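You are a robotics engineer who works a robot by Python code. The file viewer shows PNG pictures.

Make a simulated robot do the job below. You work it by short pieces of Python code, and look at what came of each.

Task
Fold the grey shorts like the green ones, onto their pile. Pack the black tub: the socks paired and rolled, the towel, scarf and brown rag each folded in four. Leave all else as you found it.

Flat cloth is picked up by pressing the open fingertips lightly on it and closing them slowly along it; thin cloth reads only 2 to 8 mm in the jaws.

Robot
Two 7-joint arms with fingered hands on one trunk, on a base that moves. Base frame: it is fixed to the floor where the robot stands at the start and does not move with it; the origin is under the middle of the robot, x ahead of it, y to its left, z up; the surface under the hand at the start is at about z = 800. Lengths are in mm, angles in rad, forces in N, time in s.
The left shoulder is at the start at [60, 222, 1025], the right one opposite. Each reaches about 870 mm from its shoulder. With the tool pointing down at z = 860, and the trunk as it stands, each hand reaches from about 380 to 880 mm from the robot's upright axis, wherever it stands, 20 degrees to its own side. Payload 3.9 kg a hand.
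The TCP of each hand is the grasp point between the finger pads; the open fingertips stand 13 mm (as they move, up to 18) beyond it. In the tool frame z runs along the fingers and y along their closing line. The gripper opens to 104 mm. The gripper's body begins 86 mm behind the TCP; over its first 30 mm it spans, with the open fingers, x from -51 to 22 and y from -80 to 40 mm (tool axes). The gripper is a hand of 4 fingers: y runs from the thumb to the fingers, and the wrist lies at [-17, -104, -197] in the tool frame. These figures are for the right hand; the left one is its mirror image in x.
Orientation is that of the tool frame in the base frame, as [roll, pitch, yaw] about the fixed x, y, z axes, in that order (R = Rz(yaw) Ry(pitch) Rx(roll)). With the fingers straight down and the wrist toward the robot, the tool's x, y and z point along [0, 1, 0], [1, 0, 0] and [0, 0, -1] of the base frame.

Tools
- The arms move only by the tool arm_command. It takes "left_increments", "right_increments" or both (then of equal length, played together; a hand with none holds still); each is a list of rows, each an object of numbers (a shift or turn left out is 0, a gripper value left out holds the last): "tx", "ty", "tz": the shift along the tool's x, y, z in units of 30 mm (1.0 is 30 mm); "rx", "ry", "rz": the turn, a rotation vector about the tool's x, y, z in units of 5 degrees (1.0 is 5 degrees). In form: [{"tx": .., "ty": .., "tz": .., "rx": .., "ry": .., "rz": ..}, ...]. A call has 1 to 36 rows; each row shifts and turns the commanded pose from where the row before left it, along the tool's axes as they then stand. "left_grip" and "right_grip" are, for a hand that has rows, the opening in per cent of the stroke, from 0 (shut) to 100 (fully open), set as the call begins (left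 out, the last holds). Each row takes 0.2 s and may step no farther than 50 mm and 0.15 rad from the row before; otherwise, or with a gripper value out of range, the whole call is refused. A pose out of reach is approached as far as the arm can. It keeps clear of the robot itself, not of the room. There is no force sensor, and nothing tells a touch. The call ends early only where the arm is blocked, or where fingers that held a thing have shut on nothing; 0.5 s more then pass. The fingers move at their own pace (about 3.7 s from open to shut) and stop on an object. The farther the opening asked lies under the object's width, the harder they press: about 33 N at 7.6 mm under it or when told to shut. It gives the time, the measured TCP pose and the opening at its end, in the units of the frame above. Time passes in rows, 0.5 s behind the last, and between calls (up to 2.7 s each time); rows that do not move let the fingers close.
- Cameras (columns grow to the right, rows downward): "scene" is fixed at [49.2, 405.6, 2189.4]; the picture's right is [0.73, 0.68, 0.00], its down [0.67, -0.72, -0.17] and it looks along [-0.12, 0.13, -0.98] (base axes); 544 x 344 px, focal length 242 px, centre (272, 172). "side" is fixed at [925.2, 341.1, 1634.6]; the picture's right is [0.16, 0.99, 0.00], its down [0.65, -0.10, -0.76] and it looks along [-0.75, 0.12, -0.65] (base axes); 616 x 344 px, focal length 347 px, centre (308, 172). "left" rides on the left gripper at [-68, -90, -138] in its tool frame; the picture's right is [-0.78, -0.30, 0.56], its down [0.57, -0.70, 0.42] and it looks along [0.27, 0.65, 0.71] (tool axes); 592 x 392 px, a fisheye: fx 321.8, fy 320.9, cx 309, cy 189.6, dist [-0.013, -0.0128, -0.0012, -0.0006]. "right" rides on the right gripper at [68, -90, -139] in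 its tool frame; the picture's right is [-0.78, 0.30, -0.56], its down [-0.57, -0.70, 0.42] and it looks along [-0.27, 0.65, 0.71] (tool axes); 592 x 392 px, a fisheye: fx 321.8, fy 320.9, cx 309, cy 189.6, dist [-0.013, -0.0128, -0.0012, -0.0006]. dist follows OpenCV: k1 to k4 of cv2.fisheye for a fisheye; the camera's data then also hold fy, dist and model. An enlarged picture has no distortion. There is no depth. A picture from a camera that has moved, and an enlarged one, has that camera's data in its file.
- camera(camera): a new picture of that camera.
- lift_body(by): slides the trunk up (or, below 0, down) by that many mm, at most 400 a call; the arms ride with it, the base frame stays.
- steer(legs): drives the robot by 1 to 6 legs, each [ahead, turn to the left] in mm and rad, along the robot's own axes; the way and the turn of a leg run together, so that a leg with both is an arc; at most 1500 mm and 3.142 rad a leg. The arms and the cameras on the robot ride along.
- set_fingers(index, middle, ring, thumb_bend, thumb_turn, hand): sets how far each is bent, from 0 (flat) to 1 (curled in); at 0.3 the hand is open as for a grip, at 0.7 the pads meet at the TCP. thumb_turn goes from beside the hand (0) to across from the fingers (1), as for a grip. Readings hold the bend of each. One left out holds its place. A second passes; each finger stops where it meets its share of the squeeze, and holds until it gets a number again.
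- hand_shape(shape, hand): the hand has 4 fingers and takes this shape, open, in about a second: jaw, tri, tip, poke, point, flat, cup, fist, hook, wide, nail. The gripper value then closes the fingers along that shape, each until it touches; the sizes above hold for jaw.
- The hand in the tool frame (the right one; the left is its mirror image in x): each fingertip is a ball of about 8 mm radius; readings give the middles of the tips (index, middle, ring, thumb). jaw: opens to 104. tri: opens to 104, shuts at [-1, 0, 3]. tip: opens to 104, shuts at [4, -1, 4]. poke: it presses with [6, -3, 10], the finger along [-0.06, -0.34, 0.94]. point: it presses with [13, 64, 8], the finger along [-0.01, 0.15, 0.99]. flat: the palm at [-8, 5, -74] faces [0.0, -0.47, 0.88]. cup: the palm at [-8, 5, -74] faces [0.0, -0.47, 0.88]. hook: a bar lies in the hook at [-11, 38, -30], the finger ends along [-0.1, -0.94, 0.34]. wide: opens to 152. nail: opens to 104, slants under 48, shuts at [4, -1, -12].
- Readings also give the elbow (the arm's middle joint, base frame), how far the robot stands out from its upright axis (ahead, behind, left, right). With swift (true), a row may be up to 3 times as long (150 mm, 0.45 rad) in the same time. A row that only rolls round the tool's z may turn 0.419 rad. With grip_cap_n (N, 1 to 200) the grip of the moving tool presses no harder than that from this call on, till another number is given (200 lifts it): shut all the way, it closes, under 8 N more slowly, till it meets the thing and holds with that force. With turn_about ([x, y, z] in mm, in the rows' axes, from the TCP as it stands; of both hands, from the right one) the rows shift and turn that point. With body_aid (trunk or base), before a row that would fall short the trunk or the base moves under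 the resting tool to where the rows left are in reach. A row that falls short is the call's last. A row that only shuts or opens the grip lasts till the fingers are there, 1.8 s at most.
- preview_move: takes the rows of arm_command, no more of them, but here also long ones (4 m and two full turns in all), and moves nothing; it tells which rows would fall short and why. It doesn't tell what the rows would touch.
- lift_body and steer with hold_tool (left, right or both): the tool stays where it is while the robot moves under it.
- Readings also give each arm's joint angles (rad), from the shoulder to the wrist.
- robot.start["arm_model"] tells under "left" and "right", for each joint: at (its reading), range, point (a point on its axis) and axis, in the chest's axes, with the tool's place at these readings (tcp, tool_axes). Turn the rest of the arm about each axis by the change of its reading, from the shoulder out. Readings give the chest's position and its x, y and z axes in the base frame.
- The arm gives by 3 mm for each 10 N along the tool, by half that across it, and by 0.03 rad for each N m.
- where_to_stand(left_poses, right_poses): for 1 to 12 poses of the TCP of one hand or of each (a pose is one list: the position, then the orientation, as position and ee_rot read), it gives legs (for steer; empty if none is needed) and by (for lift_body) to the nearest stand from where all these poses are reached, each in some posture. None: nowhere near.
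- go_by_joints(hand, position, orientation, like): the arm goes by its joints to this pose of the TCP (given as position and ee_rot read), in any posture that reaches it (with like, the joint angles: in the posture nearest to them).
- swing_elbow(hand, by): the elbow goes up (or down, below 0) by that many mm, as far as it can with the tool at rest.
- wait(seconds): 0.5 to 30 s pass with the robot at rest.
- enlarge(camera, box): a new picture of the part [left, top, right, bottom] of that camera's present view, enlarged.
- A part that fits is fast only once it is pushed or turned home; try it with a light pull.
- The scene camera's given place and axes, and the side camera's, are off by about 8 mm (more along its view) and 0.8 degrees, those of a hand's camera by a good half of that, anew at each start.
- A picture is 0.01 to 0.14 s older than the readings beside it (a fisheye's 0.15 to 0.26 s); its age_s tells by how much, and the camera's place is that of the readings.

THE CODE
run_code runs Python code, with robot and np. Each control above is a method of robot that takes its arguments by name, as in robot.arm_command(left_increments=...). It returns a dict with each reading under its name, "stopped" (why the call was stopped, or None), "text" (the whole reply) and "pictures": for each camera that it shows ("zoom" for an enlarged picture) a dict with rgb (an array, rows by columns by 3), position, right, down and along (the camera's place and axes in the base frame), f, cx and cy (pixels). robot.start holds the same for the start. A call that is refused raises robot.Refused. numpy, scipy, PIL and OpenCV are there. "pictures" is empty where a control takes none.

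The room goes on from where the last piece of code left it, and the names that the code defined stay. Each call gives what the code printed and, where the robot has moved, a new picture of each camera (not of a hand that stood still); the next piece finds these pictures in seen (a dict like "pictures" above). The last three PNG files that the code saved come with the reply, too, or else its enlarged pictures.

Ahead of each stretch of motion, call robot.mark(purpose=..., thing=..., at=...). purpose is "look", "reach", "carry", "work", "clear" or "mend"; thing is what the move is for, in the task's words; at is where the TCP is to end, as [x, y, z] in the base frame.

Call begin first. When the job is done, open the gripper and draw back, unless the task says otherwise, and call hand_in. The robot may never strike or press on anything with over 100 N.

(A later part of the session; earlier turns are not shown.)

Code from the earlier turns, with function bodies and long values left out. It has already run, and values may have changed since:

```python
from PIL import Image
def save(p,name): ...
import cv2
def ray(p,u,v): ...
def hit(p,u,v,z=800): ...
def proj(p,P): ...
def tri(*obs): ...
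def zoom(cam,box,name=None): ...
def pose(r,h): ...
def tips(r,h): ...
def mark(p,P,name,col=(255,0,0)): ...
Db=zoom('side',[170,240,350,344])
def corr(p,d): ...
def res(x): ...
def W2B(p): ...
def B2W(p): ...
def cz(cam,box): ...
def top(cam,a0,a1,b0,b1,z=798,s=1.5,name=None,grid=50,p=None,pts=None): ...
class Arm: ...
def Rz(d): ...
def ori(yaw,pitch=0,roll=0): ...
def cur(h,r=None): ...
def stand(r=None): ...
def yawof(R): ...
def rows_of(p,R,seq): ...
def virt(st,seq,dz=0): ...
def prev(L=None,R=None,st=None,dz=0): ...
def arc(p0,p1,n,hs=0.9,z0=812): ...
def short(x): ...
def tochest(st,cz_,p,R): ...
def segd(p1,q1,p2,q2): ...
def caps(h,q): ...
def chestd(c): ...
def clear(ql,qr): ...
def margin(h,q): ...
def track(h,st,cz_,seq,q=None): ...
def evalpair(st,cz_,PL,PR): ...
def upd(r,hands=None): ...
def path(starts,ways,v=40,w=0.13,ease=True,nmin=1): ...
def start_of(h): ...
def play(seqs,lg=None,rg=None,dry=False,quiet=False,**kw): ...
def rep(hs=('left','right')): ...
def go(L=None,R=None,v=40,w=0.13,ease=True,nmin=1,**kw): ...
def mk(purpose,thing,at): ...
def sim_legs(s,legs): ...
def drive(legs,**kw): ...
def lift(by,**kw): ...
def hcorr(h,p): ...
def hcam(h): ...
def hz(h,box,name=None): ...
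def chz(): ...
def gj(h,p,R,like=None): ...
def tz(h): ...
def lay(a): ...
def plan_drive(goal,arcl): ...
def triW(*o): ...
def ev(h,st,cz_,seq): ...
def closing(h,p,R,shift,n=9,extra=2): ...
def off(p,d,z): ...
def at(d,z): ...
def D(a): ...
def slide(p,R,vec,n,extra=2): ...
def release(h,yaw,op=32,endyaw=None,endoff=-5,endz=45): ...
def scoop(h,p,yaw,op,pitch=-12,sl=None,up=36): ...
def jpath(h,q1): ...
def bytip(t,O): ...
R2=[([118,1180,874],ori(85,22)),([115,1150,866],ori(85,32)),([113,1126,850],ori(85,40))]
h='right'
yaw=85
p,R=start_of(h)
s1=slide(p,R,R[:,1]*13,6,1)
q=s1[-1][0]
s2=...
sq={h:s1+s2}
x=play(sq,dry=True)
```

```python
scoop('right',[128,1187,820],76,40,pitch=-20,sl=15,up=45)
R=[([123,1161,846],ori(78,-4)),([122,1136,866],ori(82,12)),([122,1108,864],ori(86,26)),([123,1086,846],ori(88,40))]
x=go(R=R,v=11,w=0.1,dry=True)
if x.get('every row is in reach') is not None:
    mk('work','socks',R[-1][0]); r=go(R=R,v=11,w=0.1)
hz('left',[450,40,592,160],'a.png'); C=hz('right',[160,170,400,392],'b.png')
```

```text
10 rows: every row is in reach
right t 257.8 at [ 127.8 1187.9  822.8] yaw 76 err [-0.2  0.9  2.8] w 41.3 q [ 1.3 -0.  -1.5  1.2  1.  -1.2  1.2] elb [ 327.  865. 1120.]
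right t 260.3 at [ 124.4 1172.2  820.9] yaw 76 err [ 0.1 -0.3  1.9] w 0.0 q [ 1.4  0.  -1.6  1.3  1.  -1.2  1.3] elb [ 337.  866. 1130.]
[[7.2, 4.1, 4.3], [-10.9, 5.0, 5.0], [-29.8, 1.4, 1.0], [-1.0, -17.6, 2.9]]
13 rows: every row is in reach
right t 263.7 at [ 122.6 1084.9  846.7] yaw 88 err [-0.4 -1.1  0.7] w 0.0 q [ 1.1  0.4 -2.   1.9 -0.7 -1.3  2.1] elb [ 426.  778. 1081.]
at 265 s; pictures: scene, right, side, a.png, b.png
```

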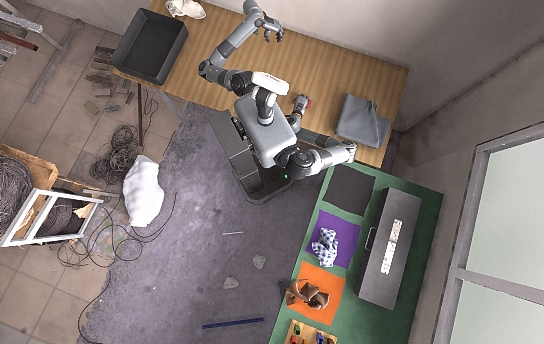

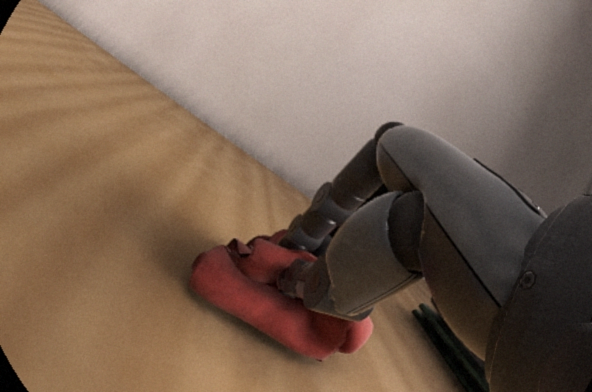

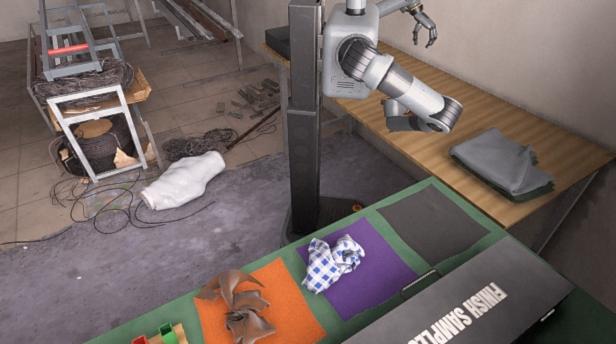

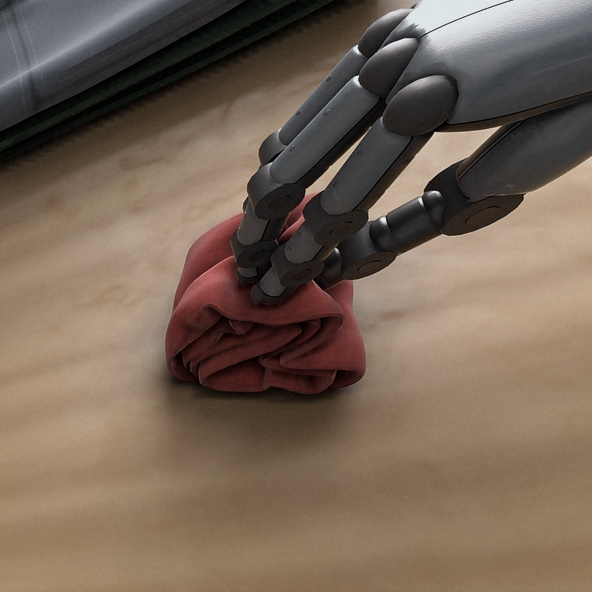

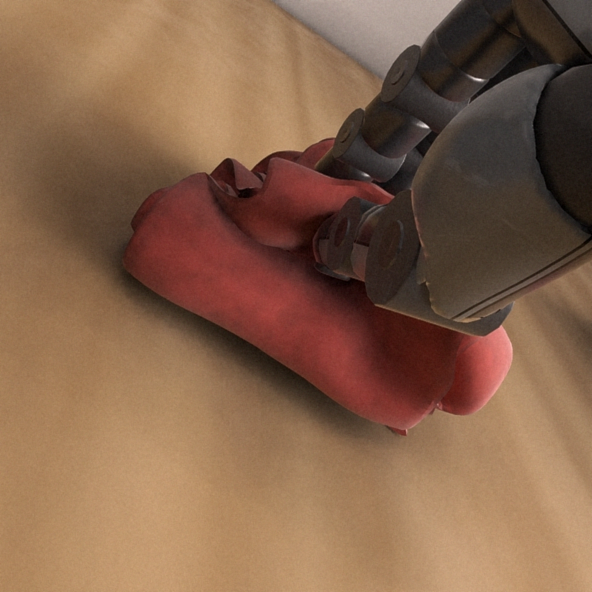

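```python
R=[([123,1078,866],ori(88,36)),([123,1052,864],ori(88,38)),([123,1036,846],ori(88,42))]
x=go(R=R,v=9,w=0.1,dry=True)
if x.get('every row is in reach') is not None:
    mk('work','socks',R[-1][0]); r=go(R=R,v=9,w=0.1)
hz('left',[470,40,592,160],'a.png'); C=hz('right',[160,170,400,392],'b.png')
```

```text
10 rows: every row is in reach
right t 269.5 at [ 123.3 1035.   846.3] yaw 88 err [ 0.3 -1.   0.3] w 0.0 q [ 1.1  0.4 -2.1  1.9 -0.8 -1.4  2.1] elb [ 435.  760. 1074.]
at 271 s; pictures: scene, right, side, a.png, b.png
```

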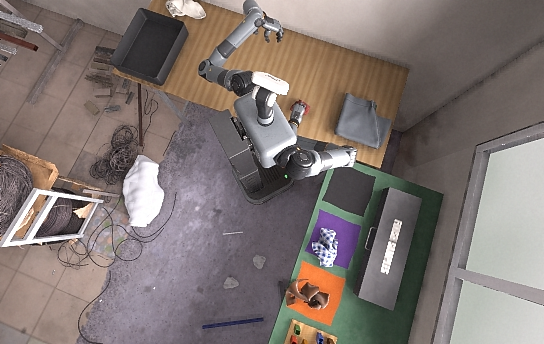

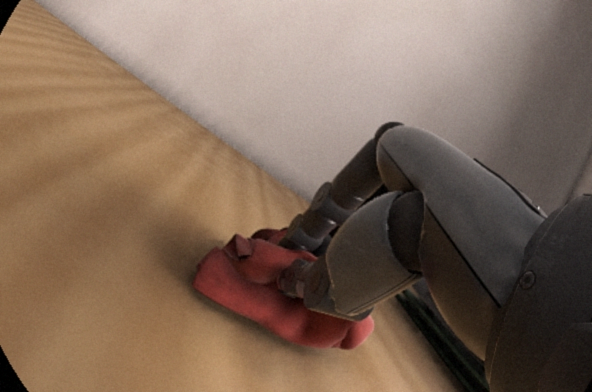

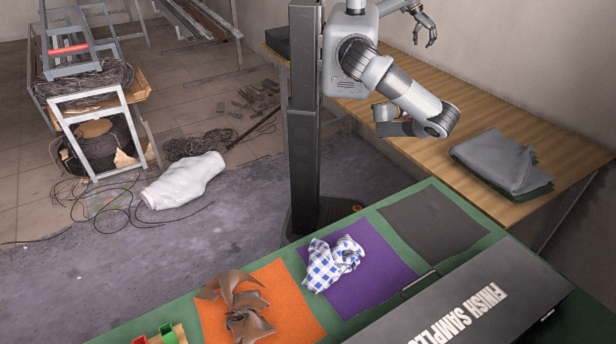

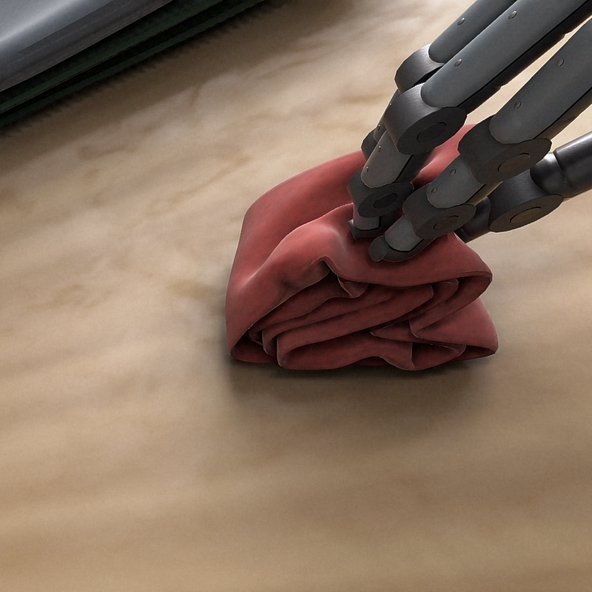

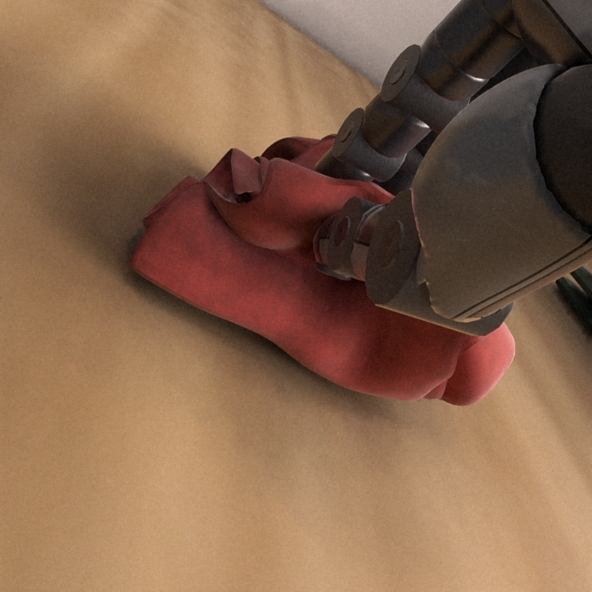

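```python
h='right'; yaw=88
p,R=start_of(h)
s1=slide(p,R,R[:,1]*11,5,1); q=s1[-1][0]
s2=path({h:s1[-1]},{h:[(q-D(yaw)*26+[0,0,6],ori(yaw,38)),(q-D(yaw)*42+[0,0,28],ori(yaw,26)),(q-D(yaw)*25+[0,0,58],ori(yaw,8)),(q+[0,15,66],ori(yaw,0))]},v=13,w=0.1)[h]
sq={h:s1+s2}
x=play(sq,dry=True)
if x.get('every row is in reach') is not None:
    mk('clear','socks',sq[h][-1][0]); play(sq,rg=85)
hz('left',[480,50,592,160],'a.png'); zoom('side',[385,92,447,134],'b.png');
top(None,25,250,930,1180,z=820,s=2.4,name='c.png',p=hcam('right'),grid=25);
```

```text
18 rows: every row is in reach
right t 278.2 at [ 123.7 1058.8  919.5] yaw 88 err [ 0.5 -0.3  0.1] w 90.5 q [ 1.4  0.5 -1.6  2.2  0.6 -1.3  1.6] elb [ 447.  801. 1173.]
at 278 s; pictures: scene, right, side, a.png, b.png, c.png
```

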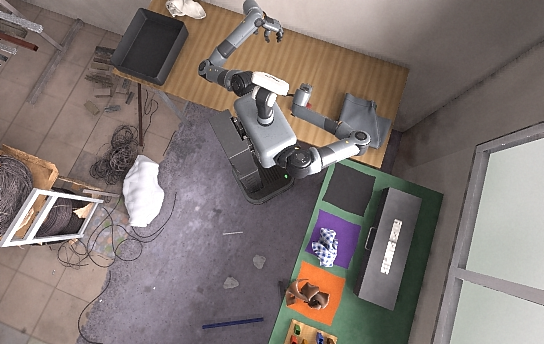

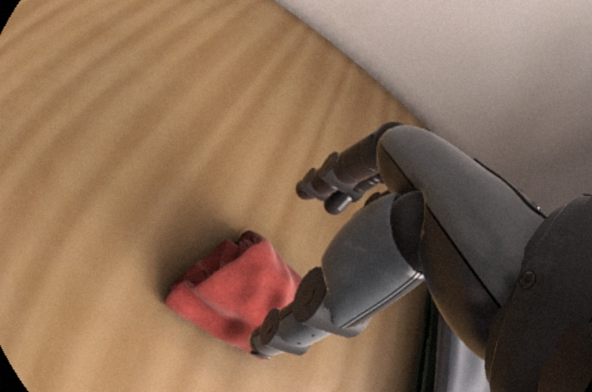

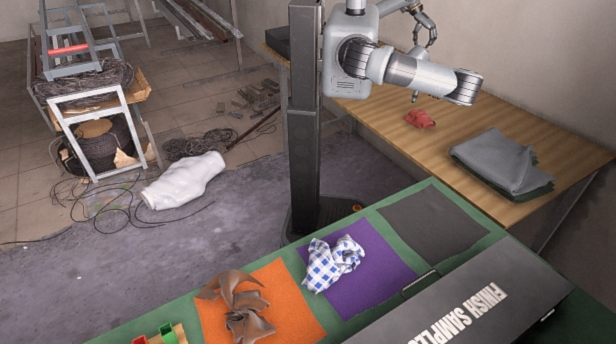

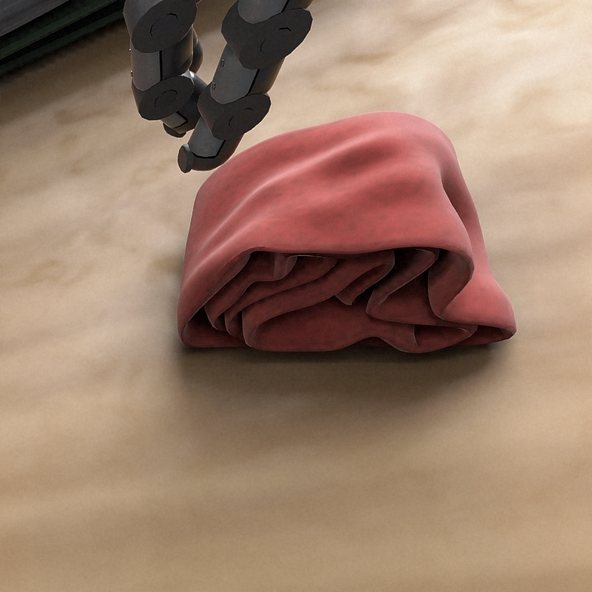

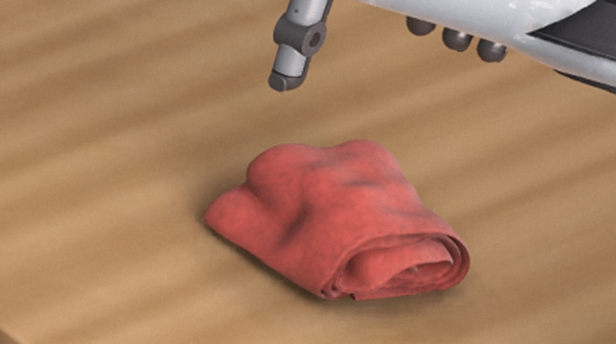

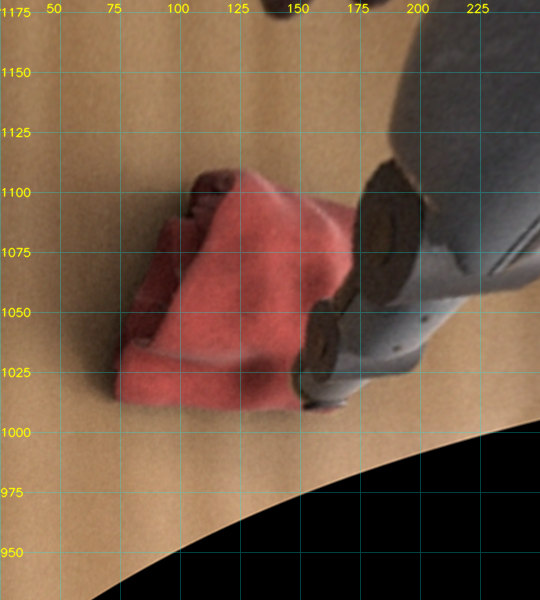

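```python
p=np.array([124,1055,816.5]); O=ori(84,-4)
s1=path({'right':start_of('right')},{'right':[(p+[0,0,45],O),(p,O)]},v=16,w=0.1)
mk('reach','socks',p); play(s1,rg=100)
mk('work','socks',p)
r=play({'right':slide(p,O,-D(84)*10,15,2)},rg=16); print(r['right_fingertips'])
hz('left',[480,50,592,160],'a.png'); zoom('side',[385,92,447,134],'b.png');
```

```text
right t 280.3 at [ 123.9 1054.7  817.9] yaw 84 err [-0.1 -0.3  1.4] w 95.2 q [ 1.3  0.4 -1.8  2.   0.4 -1.2  1.6] elb [ 426.  803. 1121.]
right t 285.4 at [ 123.3 1044.4  818.3] yaw 84 err [ 0.3 -0.6  1.8] w 13.3 q [ 1.2  0.4 -1.8  2.   0.4 -1.2  1.6] elb [ 430.  799. 1119.]
[[7.5, 14.4, 5.1], [-11.7, 16.0, 4.2], [-30.5, 9.3, 0.7], [-0.4, -20.6, 3.8]]
at 286 s; pictures: scene, right, side, a.png, b.png
```

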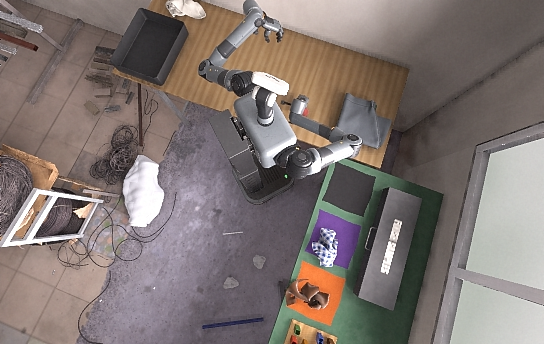

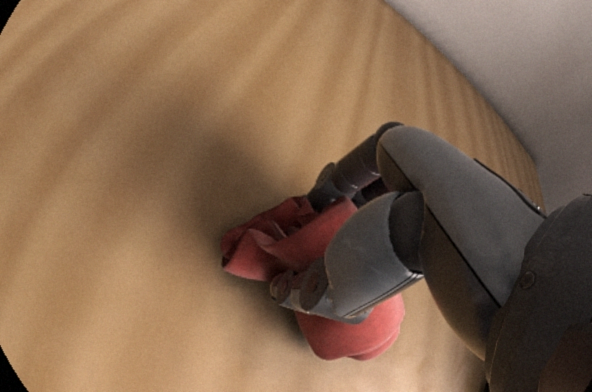

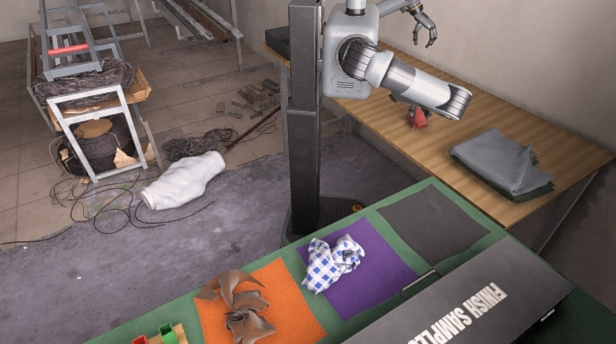

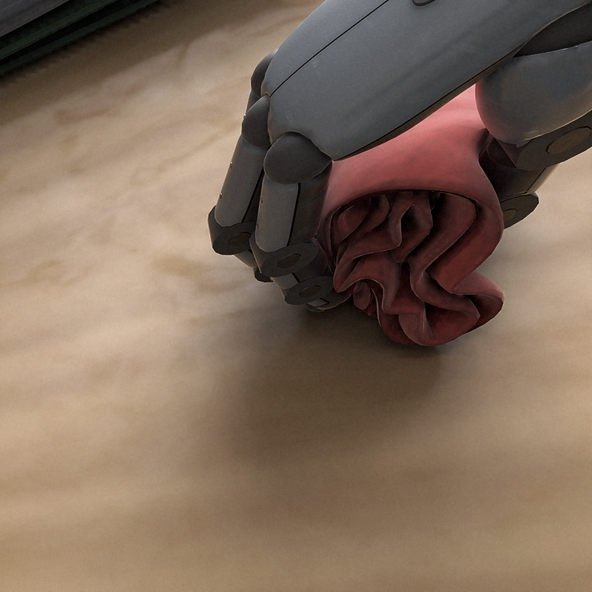

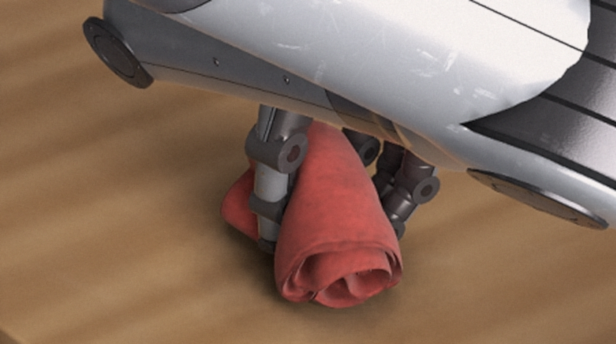

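```python
mk('carry','socks',[-950,1210,990])
R=[([125,1048,880],ori(80,-2)),([190,1080,1000],ori(62,0))]
x=go(R=R,v=24,dry=True)
if x.get('every row is in reach') is not None: go(R=R,v=24)
zoom('side',[400,30,520,125],'b.png');
```

```text
10 rows: every row is in reach
right t 287.9 at [ 190.7 1079.4 1001. ] yaw 62 err [ 0.7 -0.6  1. ] w 12.9 q [ 1.4  0.5 -1.4  2.2  0.8 -1.6  1.7] elb [ 456.  794. 1192.]
at 288 s; pictures: scene, right, side, b.png
```

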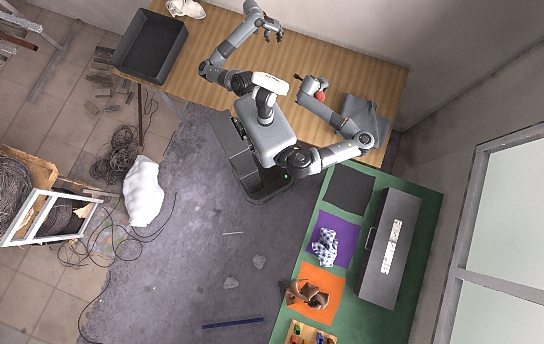

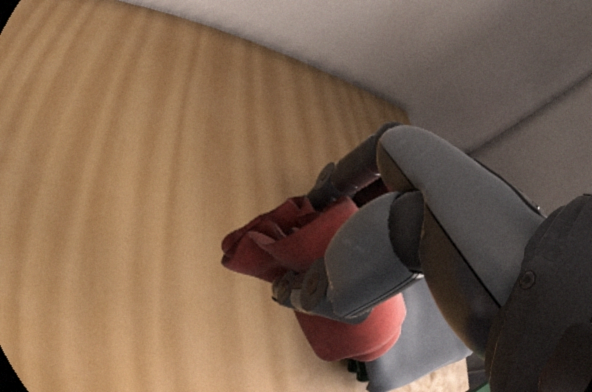

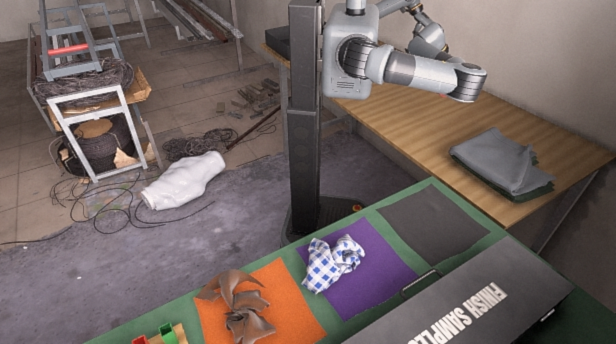

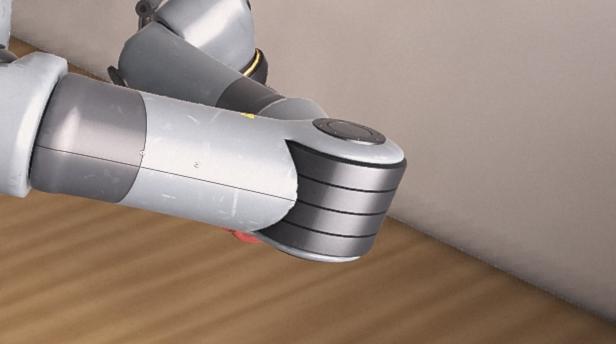

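```python
legs=plan_drive((-590,635,118),200)
mk('carry','socks',[-950,1210,990])
drive(legs); rep()
top('scene',-1150,-600,830,1400,z=882,s=1.3,name='a.png');
```

```text
[[0.0, 2.56], [444.93, 0.0], [200.0, -1.36]] [-590.  635.  118.]
stand [-605.2  619.6  117.5] None
left t 315.6 at [-1207.3   712.   1020. ] yaw 98 err None w 37.8 q [-0.6  0.9  0.9  2.2  1.5 -1.5 -0.3] elb [-989.  374. 1067.]
right t 315.6 at [-902.3  935.7 1001. ] yaw 131 err None w 12.1 q [ 1.4  0.5 -1.4  2.2  0.8 -1.6  1.7] elb [-539. 1076. 1195.]
at 316 s; pictures: scene, right, left, side, a.png
```

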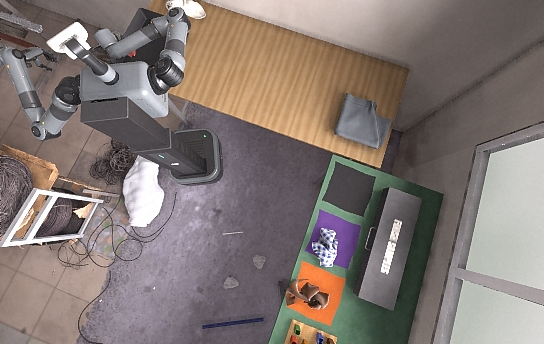

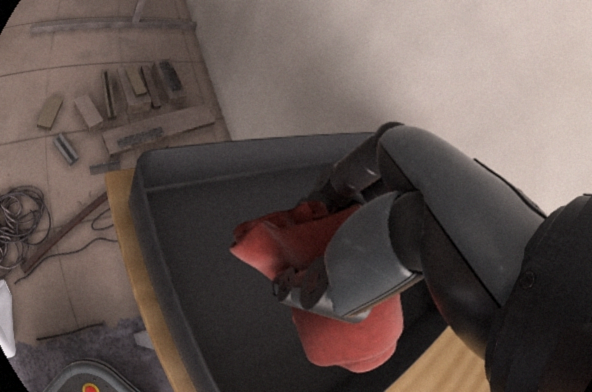

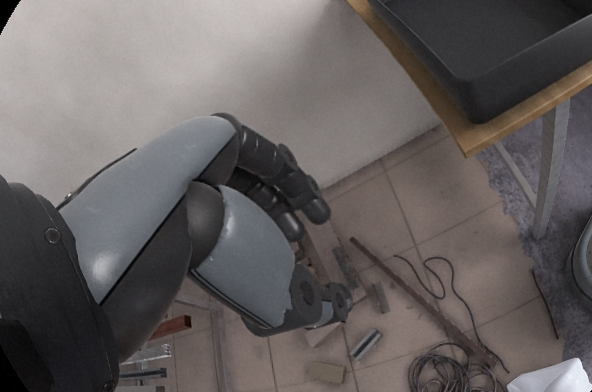

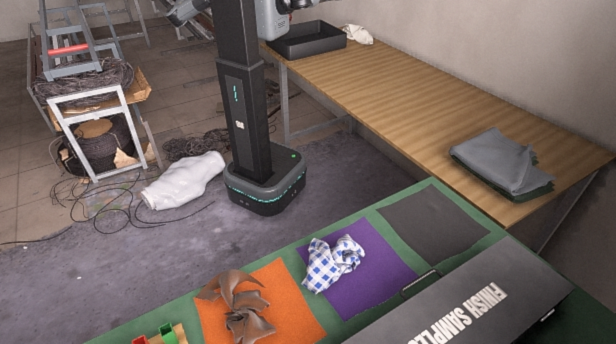

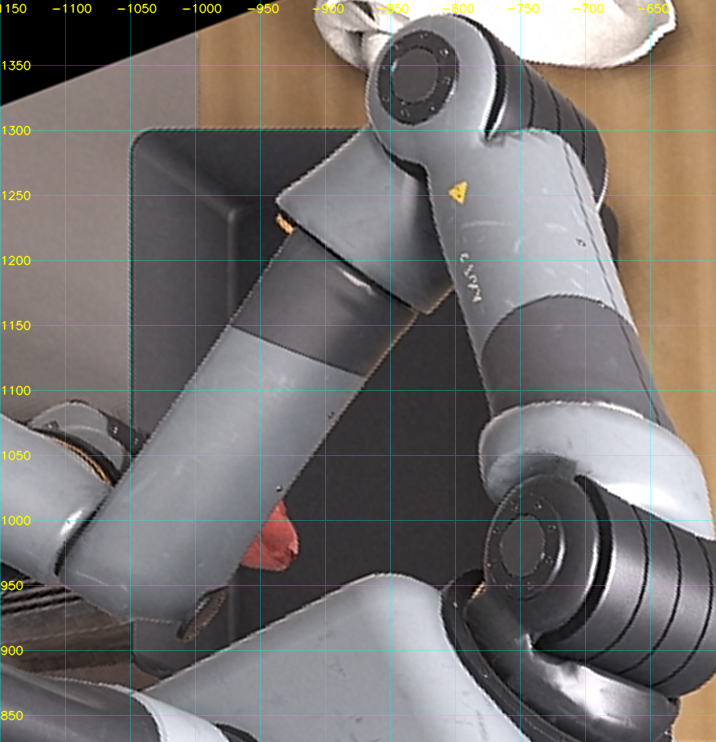

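```python
R=[([-925,1090,985],ori(112)),([-950,1195,930],ori(94,3)),([-952,1205,870],ori(92,4)),([-952,1205,823],ori(92,4))]
x=go(R=R,v=26,dry=True)
if x.get('every row is in reach') is not None:
    mk('carry','socks',R[-1][0]); go(R=R,v=26)
```

```text
17 rows: every row is in reach
right t 324.0 at [-951.8 1204.4  824. ] yaw 92 err [ 0.2 -0.6  1. ] w 12.5 q [ 1.3  0.2 -1.6  1.   0.7 -1.3  1.9] elb [-602. 1028. 1118.]
at 324 s; pictures: scene, right, side
```

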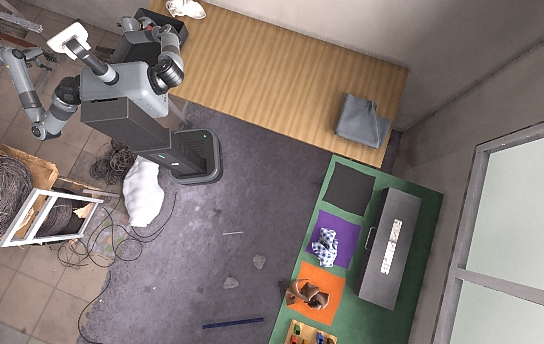

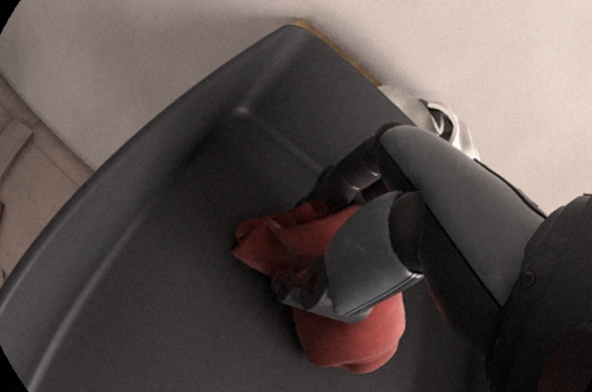

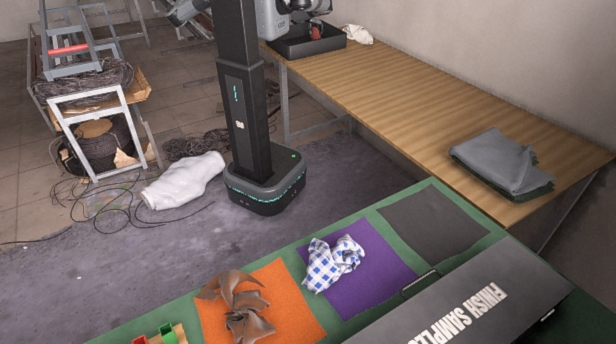

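```python
p,R0=start_of('right')
s1=[(p+[0,0,2],R0)]*10
s2=path({'right':s1[-1]},{'right':[(p+[0,0,70],R0),([-915,1160,950],ori(100,0)),([-840,1090,985],ori(112,0))]},v=24)['right']
mk('clear','socks',s2[-1][0]); play({'right':s1+s2},rg=72)
hz('right',[150,90,370,300],'a.png')
top(None,-1060,-820,1090,1320,z=825,s=2.4,name='c.png',p=hcam('right'),grid=25);
```

```text
right t 329.9 at [-839.8 1089.8  985.2] yaw 112 err [ 0.2 -0.2  0.2] w 75.7 q [ 1.3  0.8 -1.4  2.2  0.8 -1.5  1.7] elb [-446. 1090. 1196.]
at 330 s; pictures: scene, right, side, a.png, c.png
```

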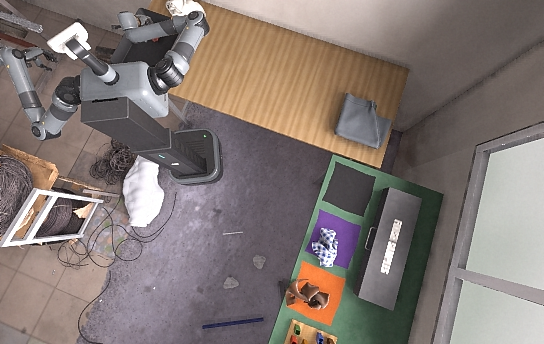

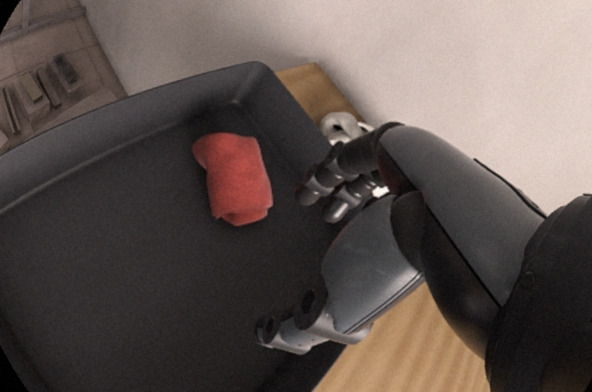

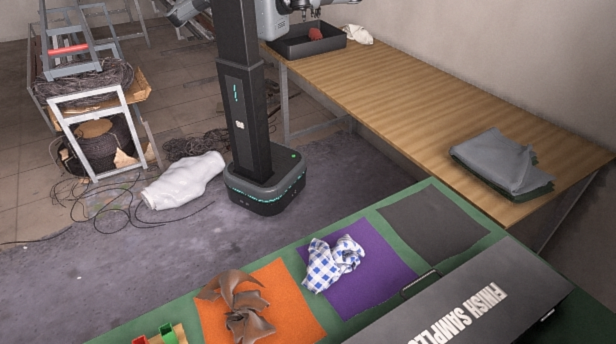

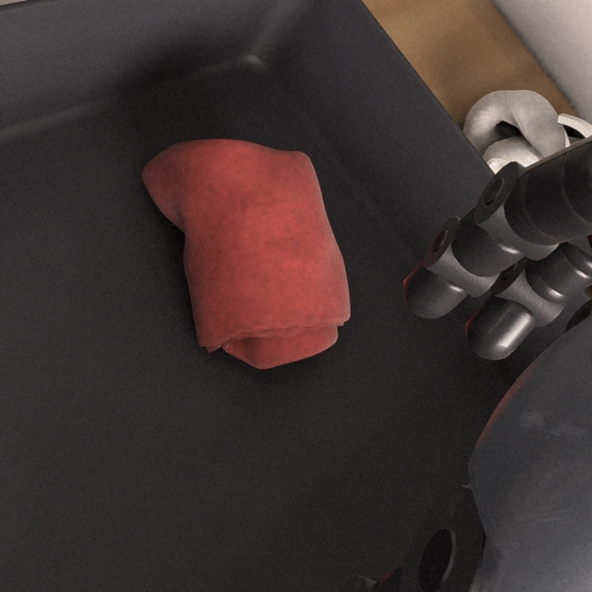

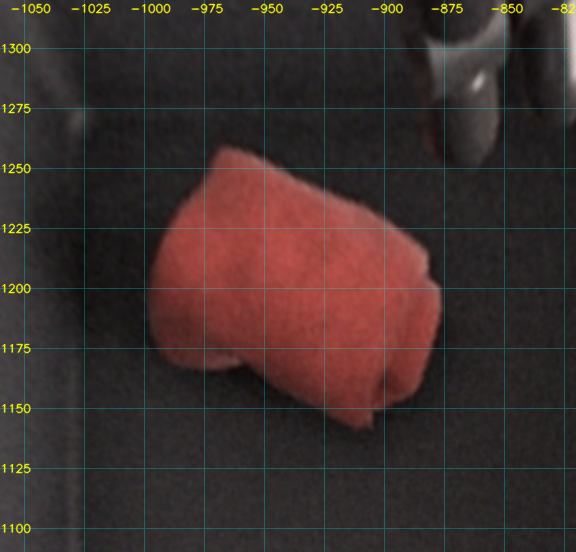

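```python
legs=plan_drive((40,225,0),200)
mk('reach','towel',[560,230,900])
drive(legs); rep()
```

```text
[[0.0, -2.68], [566.75, 0.0], [200.0, 0.63]] [ 40. 225.   0.]
stand [ 11.5 199.2  -2.4] None
left t 341.6 at [ 389.6  679.4 1019.8] yaw -21 err None w 37.8 q [-0.5  0.9  0.9  2.2  1.5 -1.5 -0.3] elb [ -12.  656. 1066.]
right t 341.6 at [536.6 173.5 984.9] yaw -7 err None w 75.7 q [ 1.3  0.8 -1.4  2.2  0.8 -1.5  1.7] elb [ 343. -170. 1196.]
at 342 s; pictures: scene, right, left, side
```

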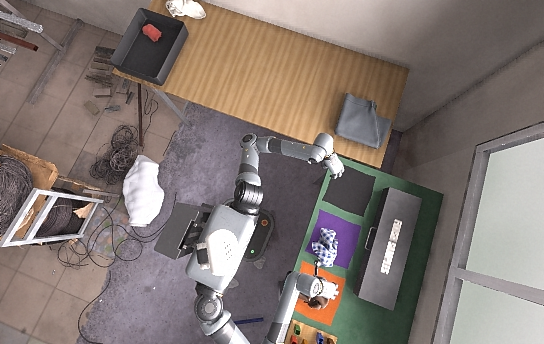

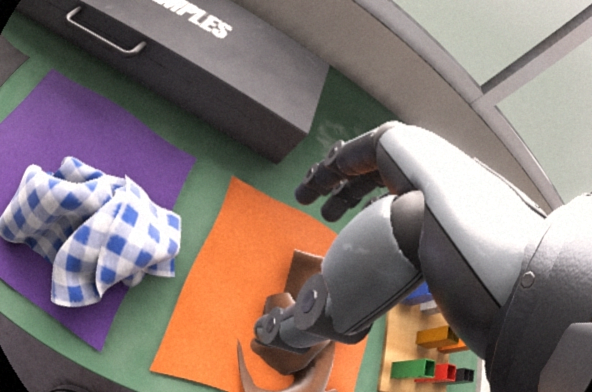

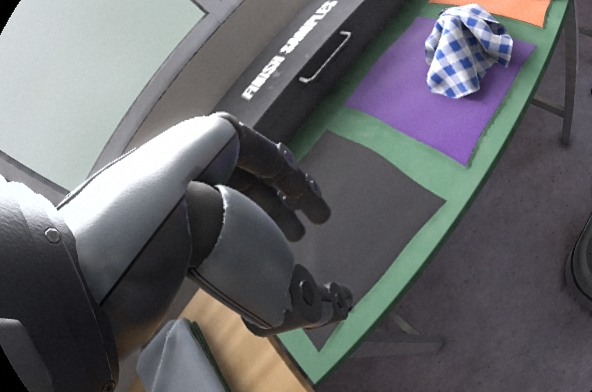

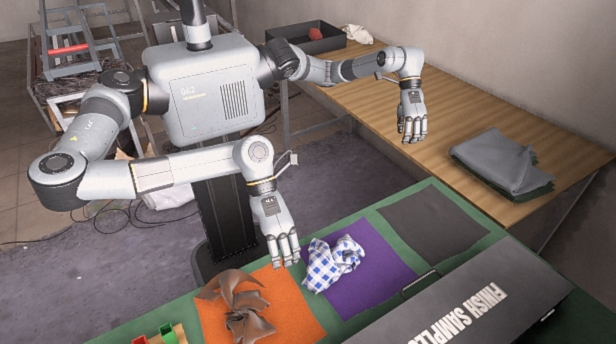

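```python
A=hz('right',[0,140,200,360],'a.png')
B=hz('left',[400,0,560,120],'b.png')
C=cz('side',[180,215,400,344]); save(C,'c.png')
```

```text
at 342 s; pictures: a.png, b.png, c.png
```

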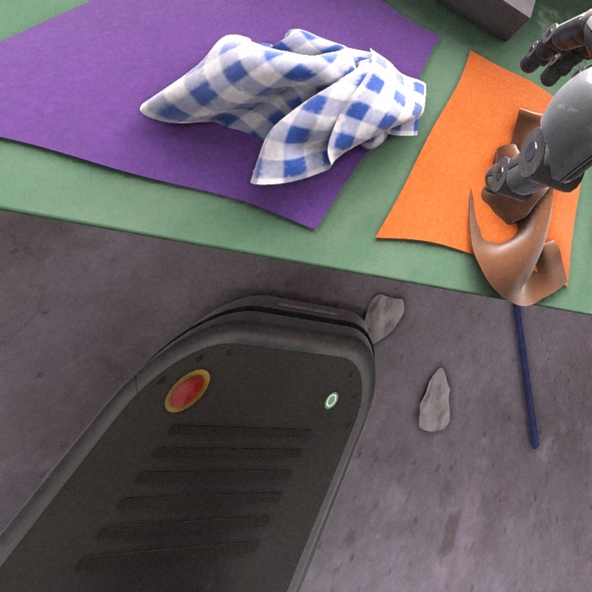

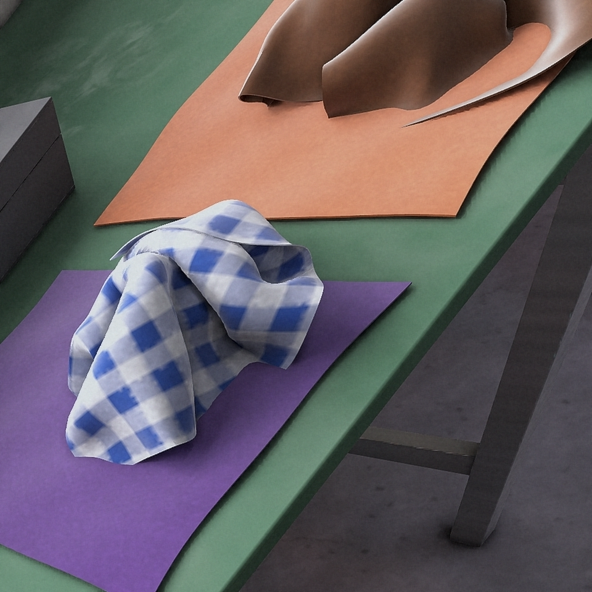

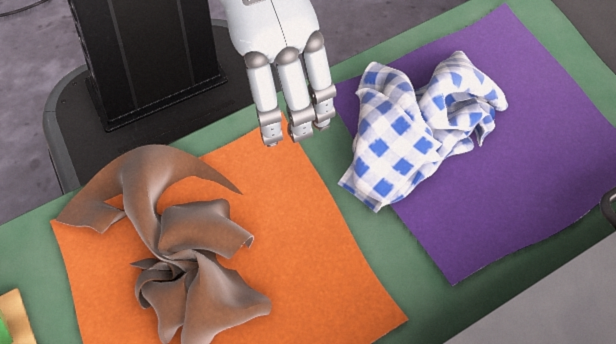

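```python
E=cz('scene',[300,215,360,275]); save(E,'a.png')
top('scene',400,780,-100,850,z=801,s=1.05,name='b.png')
print(triW((C,375,62),(B,323,283)), triW((C,458,51),(B,196,437)), triW((A,252,183),(B,288,368)),triW((A,139,108),(B,135,463)))
```

```text
(array([459.4, 311.3, 838.9]), [1.3, 1.3]) (array([477.6, 407.3, 815.5]), [3.2, 3.2]) (array([461.1, 326.5, 793. ]), [5.9, 5.9]) (array([493.3, 422. , 804.7]), [11.4, 11.4])
at 342 s; pictures: a.png, b.png
```

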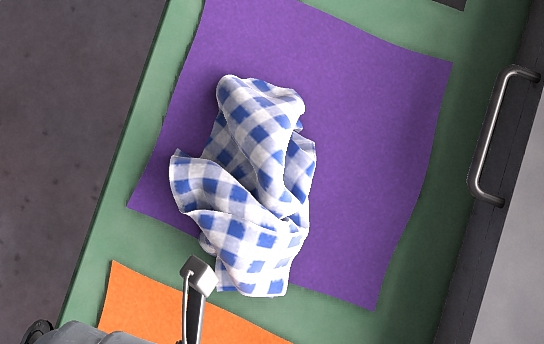

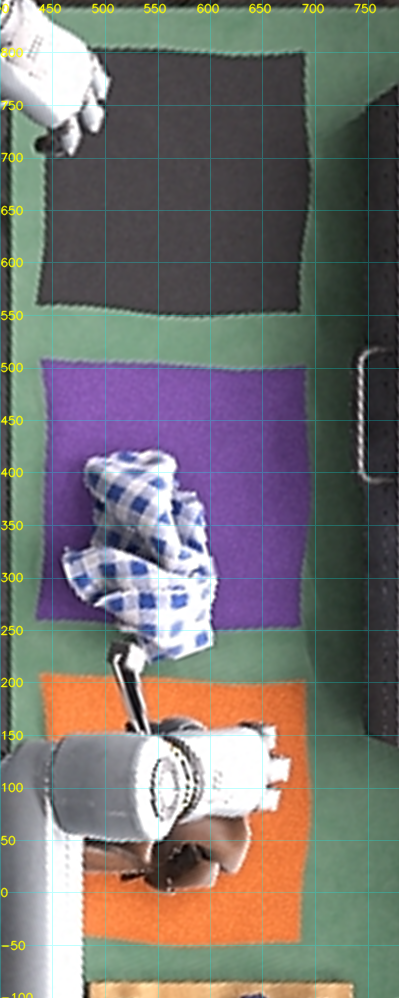

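```python
print('lobe',triW((C,205,203),(hz('left',[400,0,560,120]),408,0)))
mk('reach','brown rag',[548,95,850])
go(R=[([545,110,975],ori(-3))],rg=45,v=25,quiet=True)
lift(-90)
go(R=[([548,95,852],ori(0))],v=10)
zoom('side',[185,255,305,344],'a.png'); hz('right',[200,150,420,370],'b.png');
```

```text
lobe (array([526.8,  89. , 847.3]), [4.2, 4.2])
chest [-65.0, 188.7, 1113.9] None
right t 345.9 at [547.8  95.3 851. ] yaw 0 err [-0.2  0.3 -1. ] w 46.4 q [ 1.2  1.1 -1.4  2.2  0.6 -1.2  1.5] elb [ 290. -234. 1099.]
at 346 s; pictures: scene, right, left, side, a.png, b.png
```

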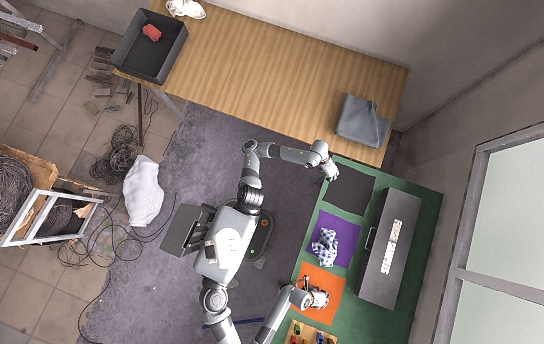

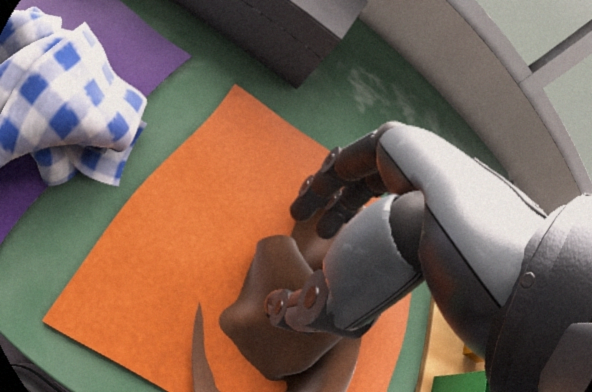

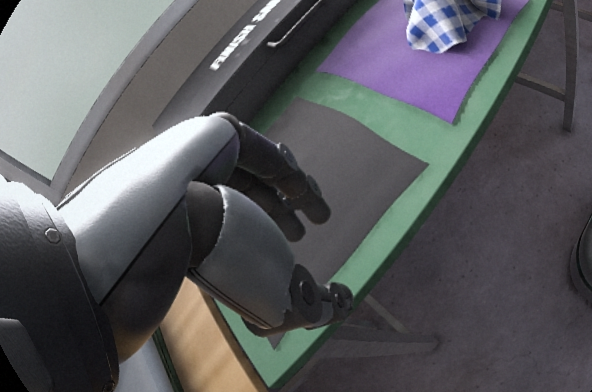

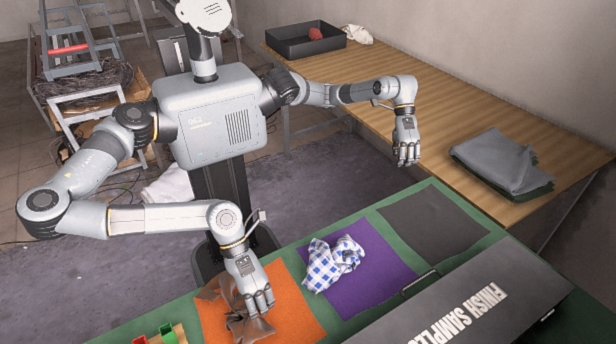

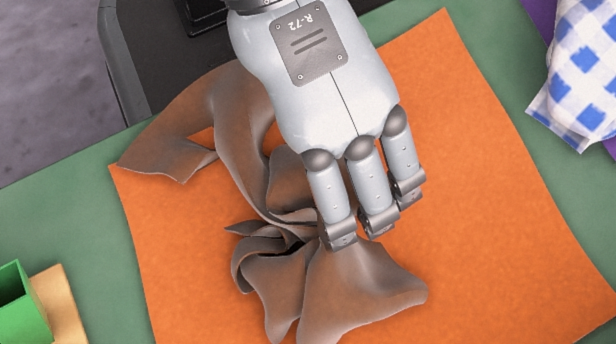

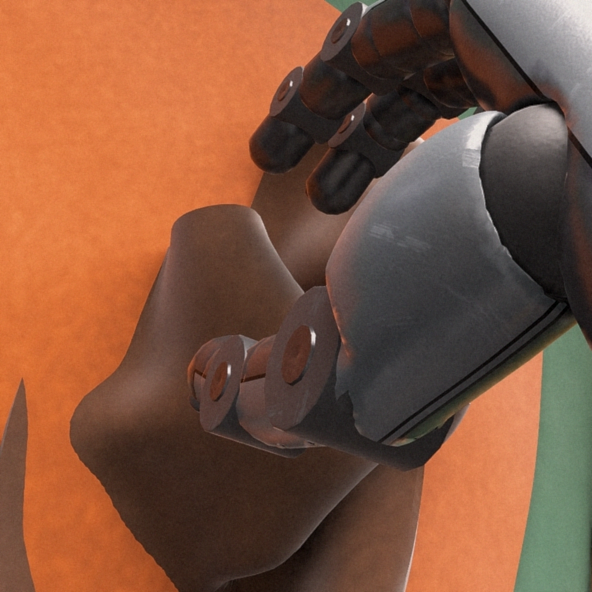

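```python
go(R=[([548,95,837],ori(0))],v=7)
zoom('side',[185,255,305,344],'a.png'); hz('right',[200,150,420,370],'b.png');
```

```text
right t 347.1 at [547.7  95.4 836.4] yaw 0 err [-0.3  0.4 -0.6] w 46.4 q [ 1.1  1.1 -1.4  2.2  0.6 -1.2  1.5] elb [ 291. -232. 1091.]
at 347 s; pictures: scene, right, side, a.png, b.png
```

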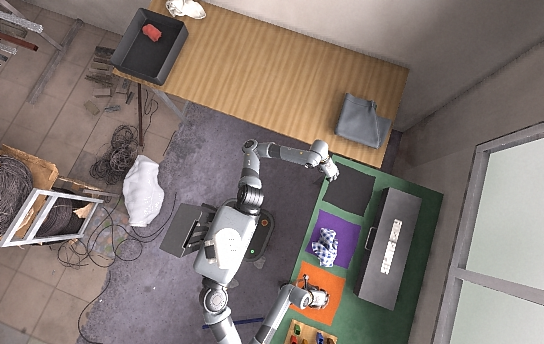

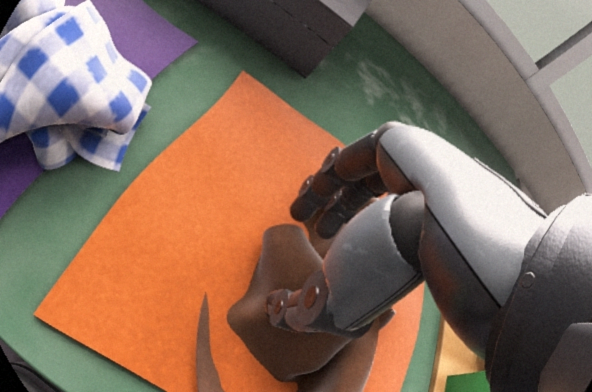

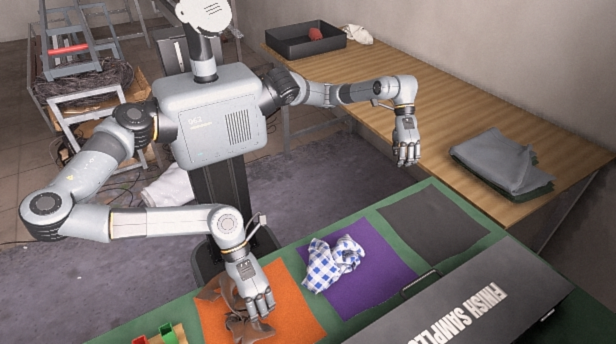

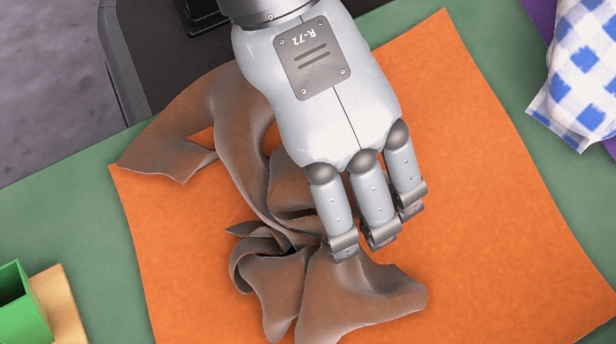

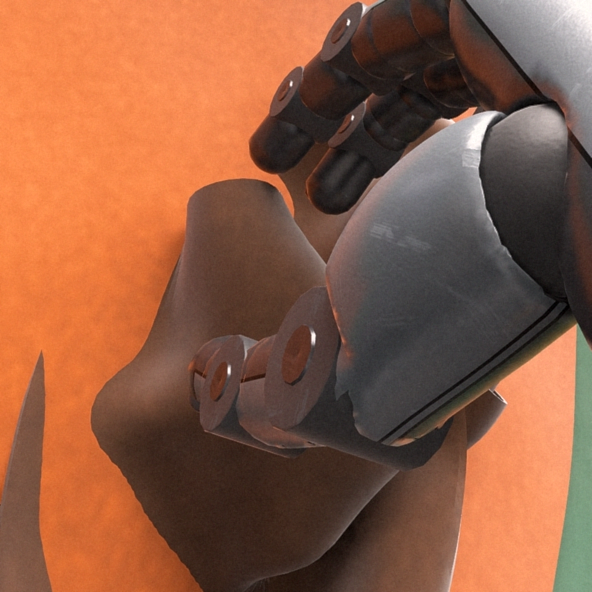

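```python
N=zoom('side',[170,240,350,344])
a=Db['rgb'][150:344,170:420]; b=N['rgb'][150:344,170:420]
im=np.hstack([a,b]); Image.fromarray(cv2.resize(im,None,fx=2.2,fy=2.2,interpolation=cv2.INTER_CUBIC)).save('a.png')
zoom('side',[232,300,290,344],'b.png');
```

```text
at 347 s; pictures: a.png, b.png
```

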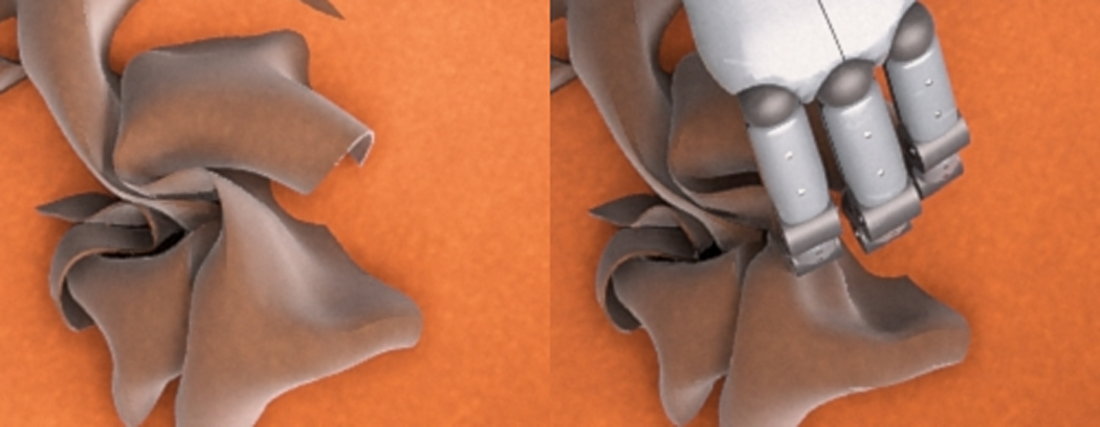

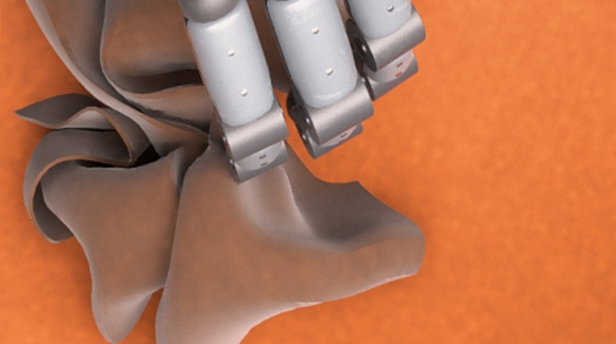

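```python
r=robot.camera(camera='scene'); 
from PIL import Image
for c in ['scene','side','right']:
    r=robot.camera(camera=c)
    im=Image.fromarray(r['pictures'][c]['rgb'])
    im=im.resize((im.width*2,im.height*2),Image.LANCZOS); im.save(f'/tmp/n_{c}.png')
rep()
import inspect
```

```text
left t 347.1 at [388.8 679.7 930.2] yaw -21 err None w 37.8 q [-0.5  0.9  0.9  2.2  1.5 -1.5 -0.3] elb [-12. 657. 976.]
right t 347.1 at [547.7  95.4 836.4] yaw 0 err [-0.3  0.4 -0.6] w 46.4 q [ 1.1  1.1 -1.4  2.2  0.6 -1.2  1.5] elb [ 291. -232. 1091.]
at 347 s; pictures: n_scene.png, n_side.png, n_right.png
```

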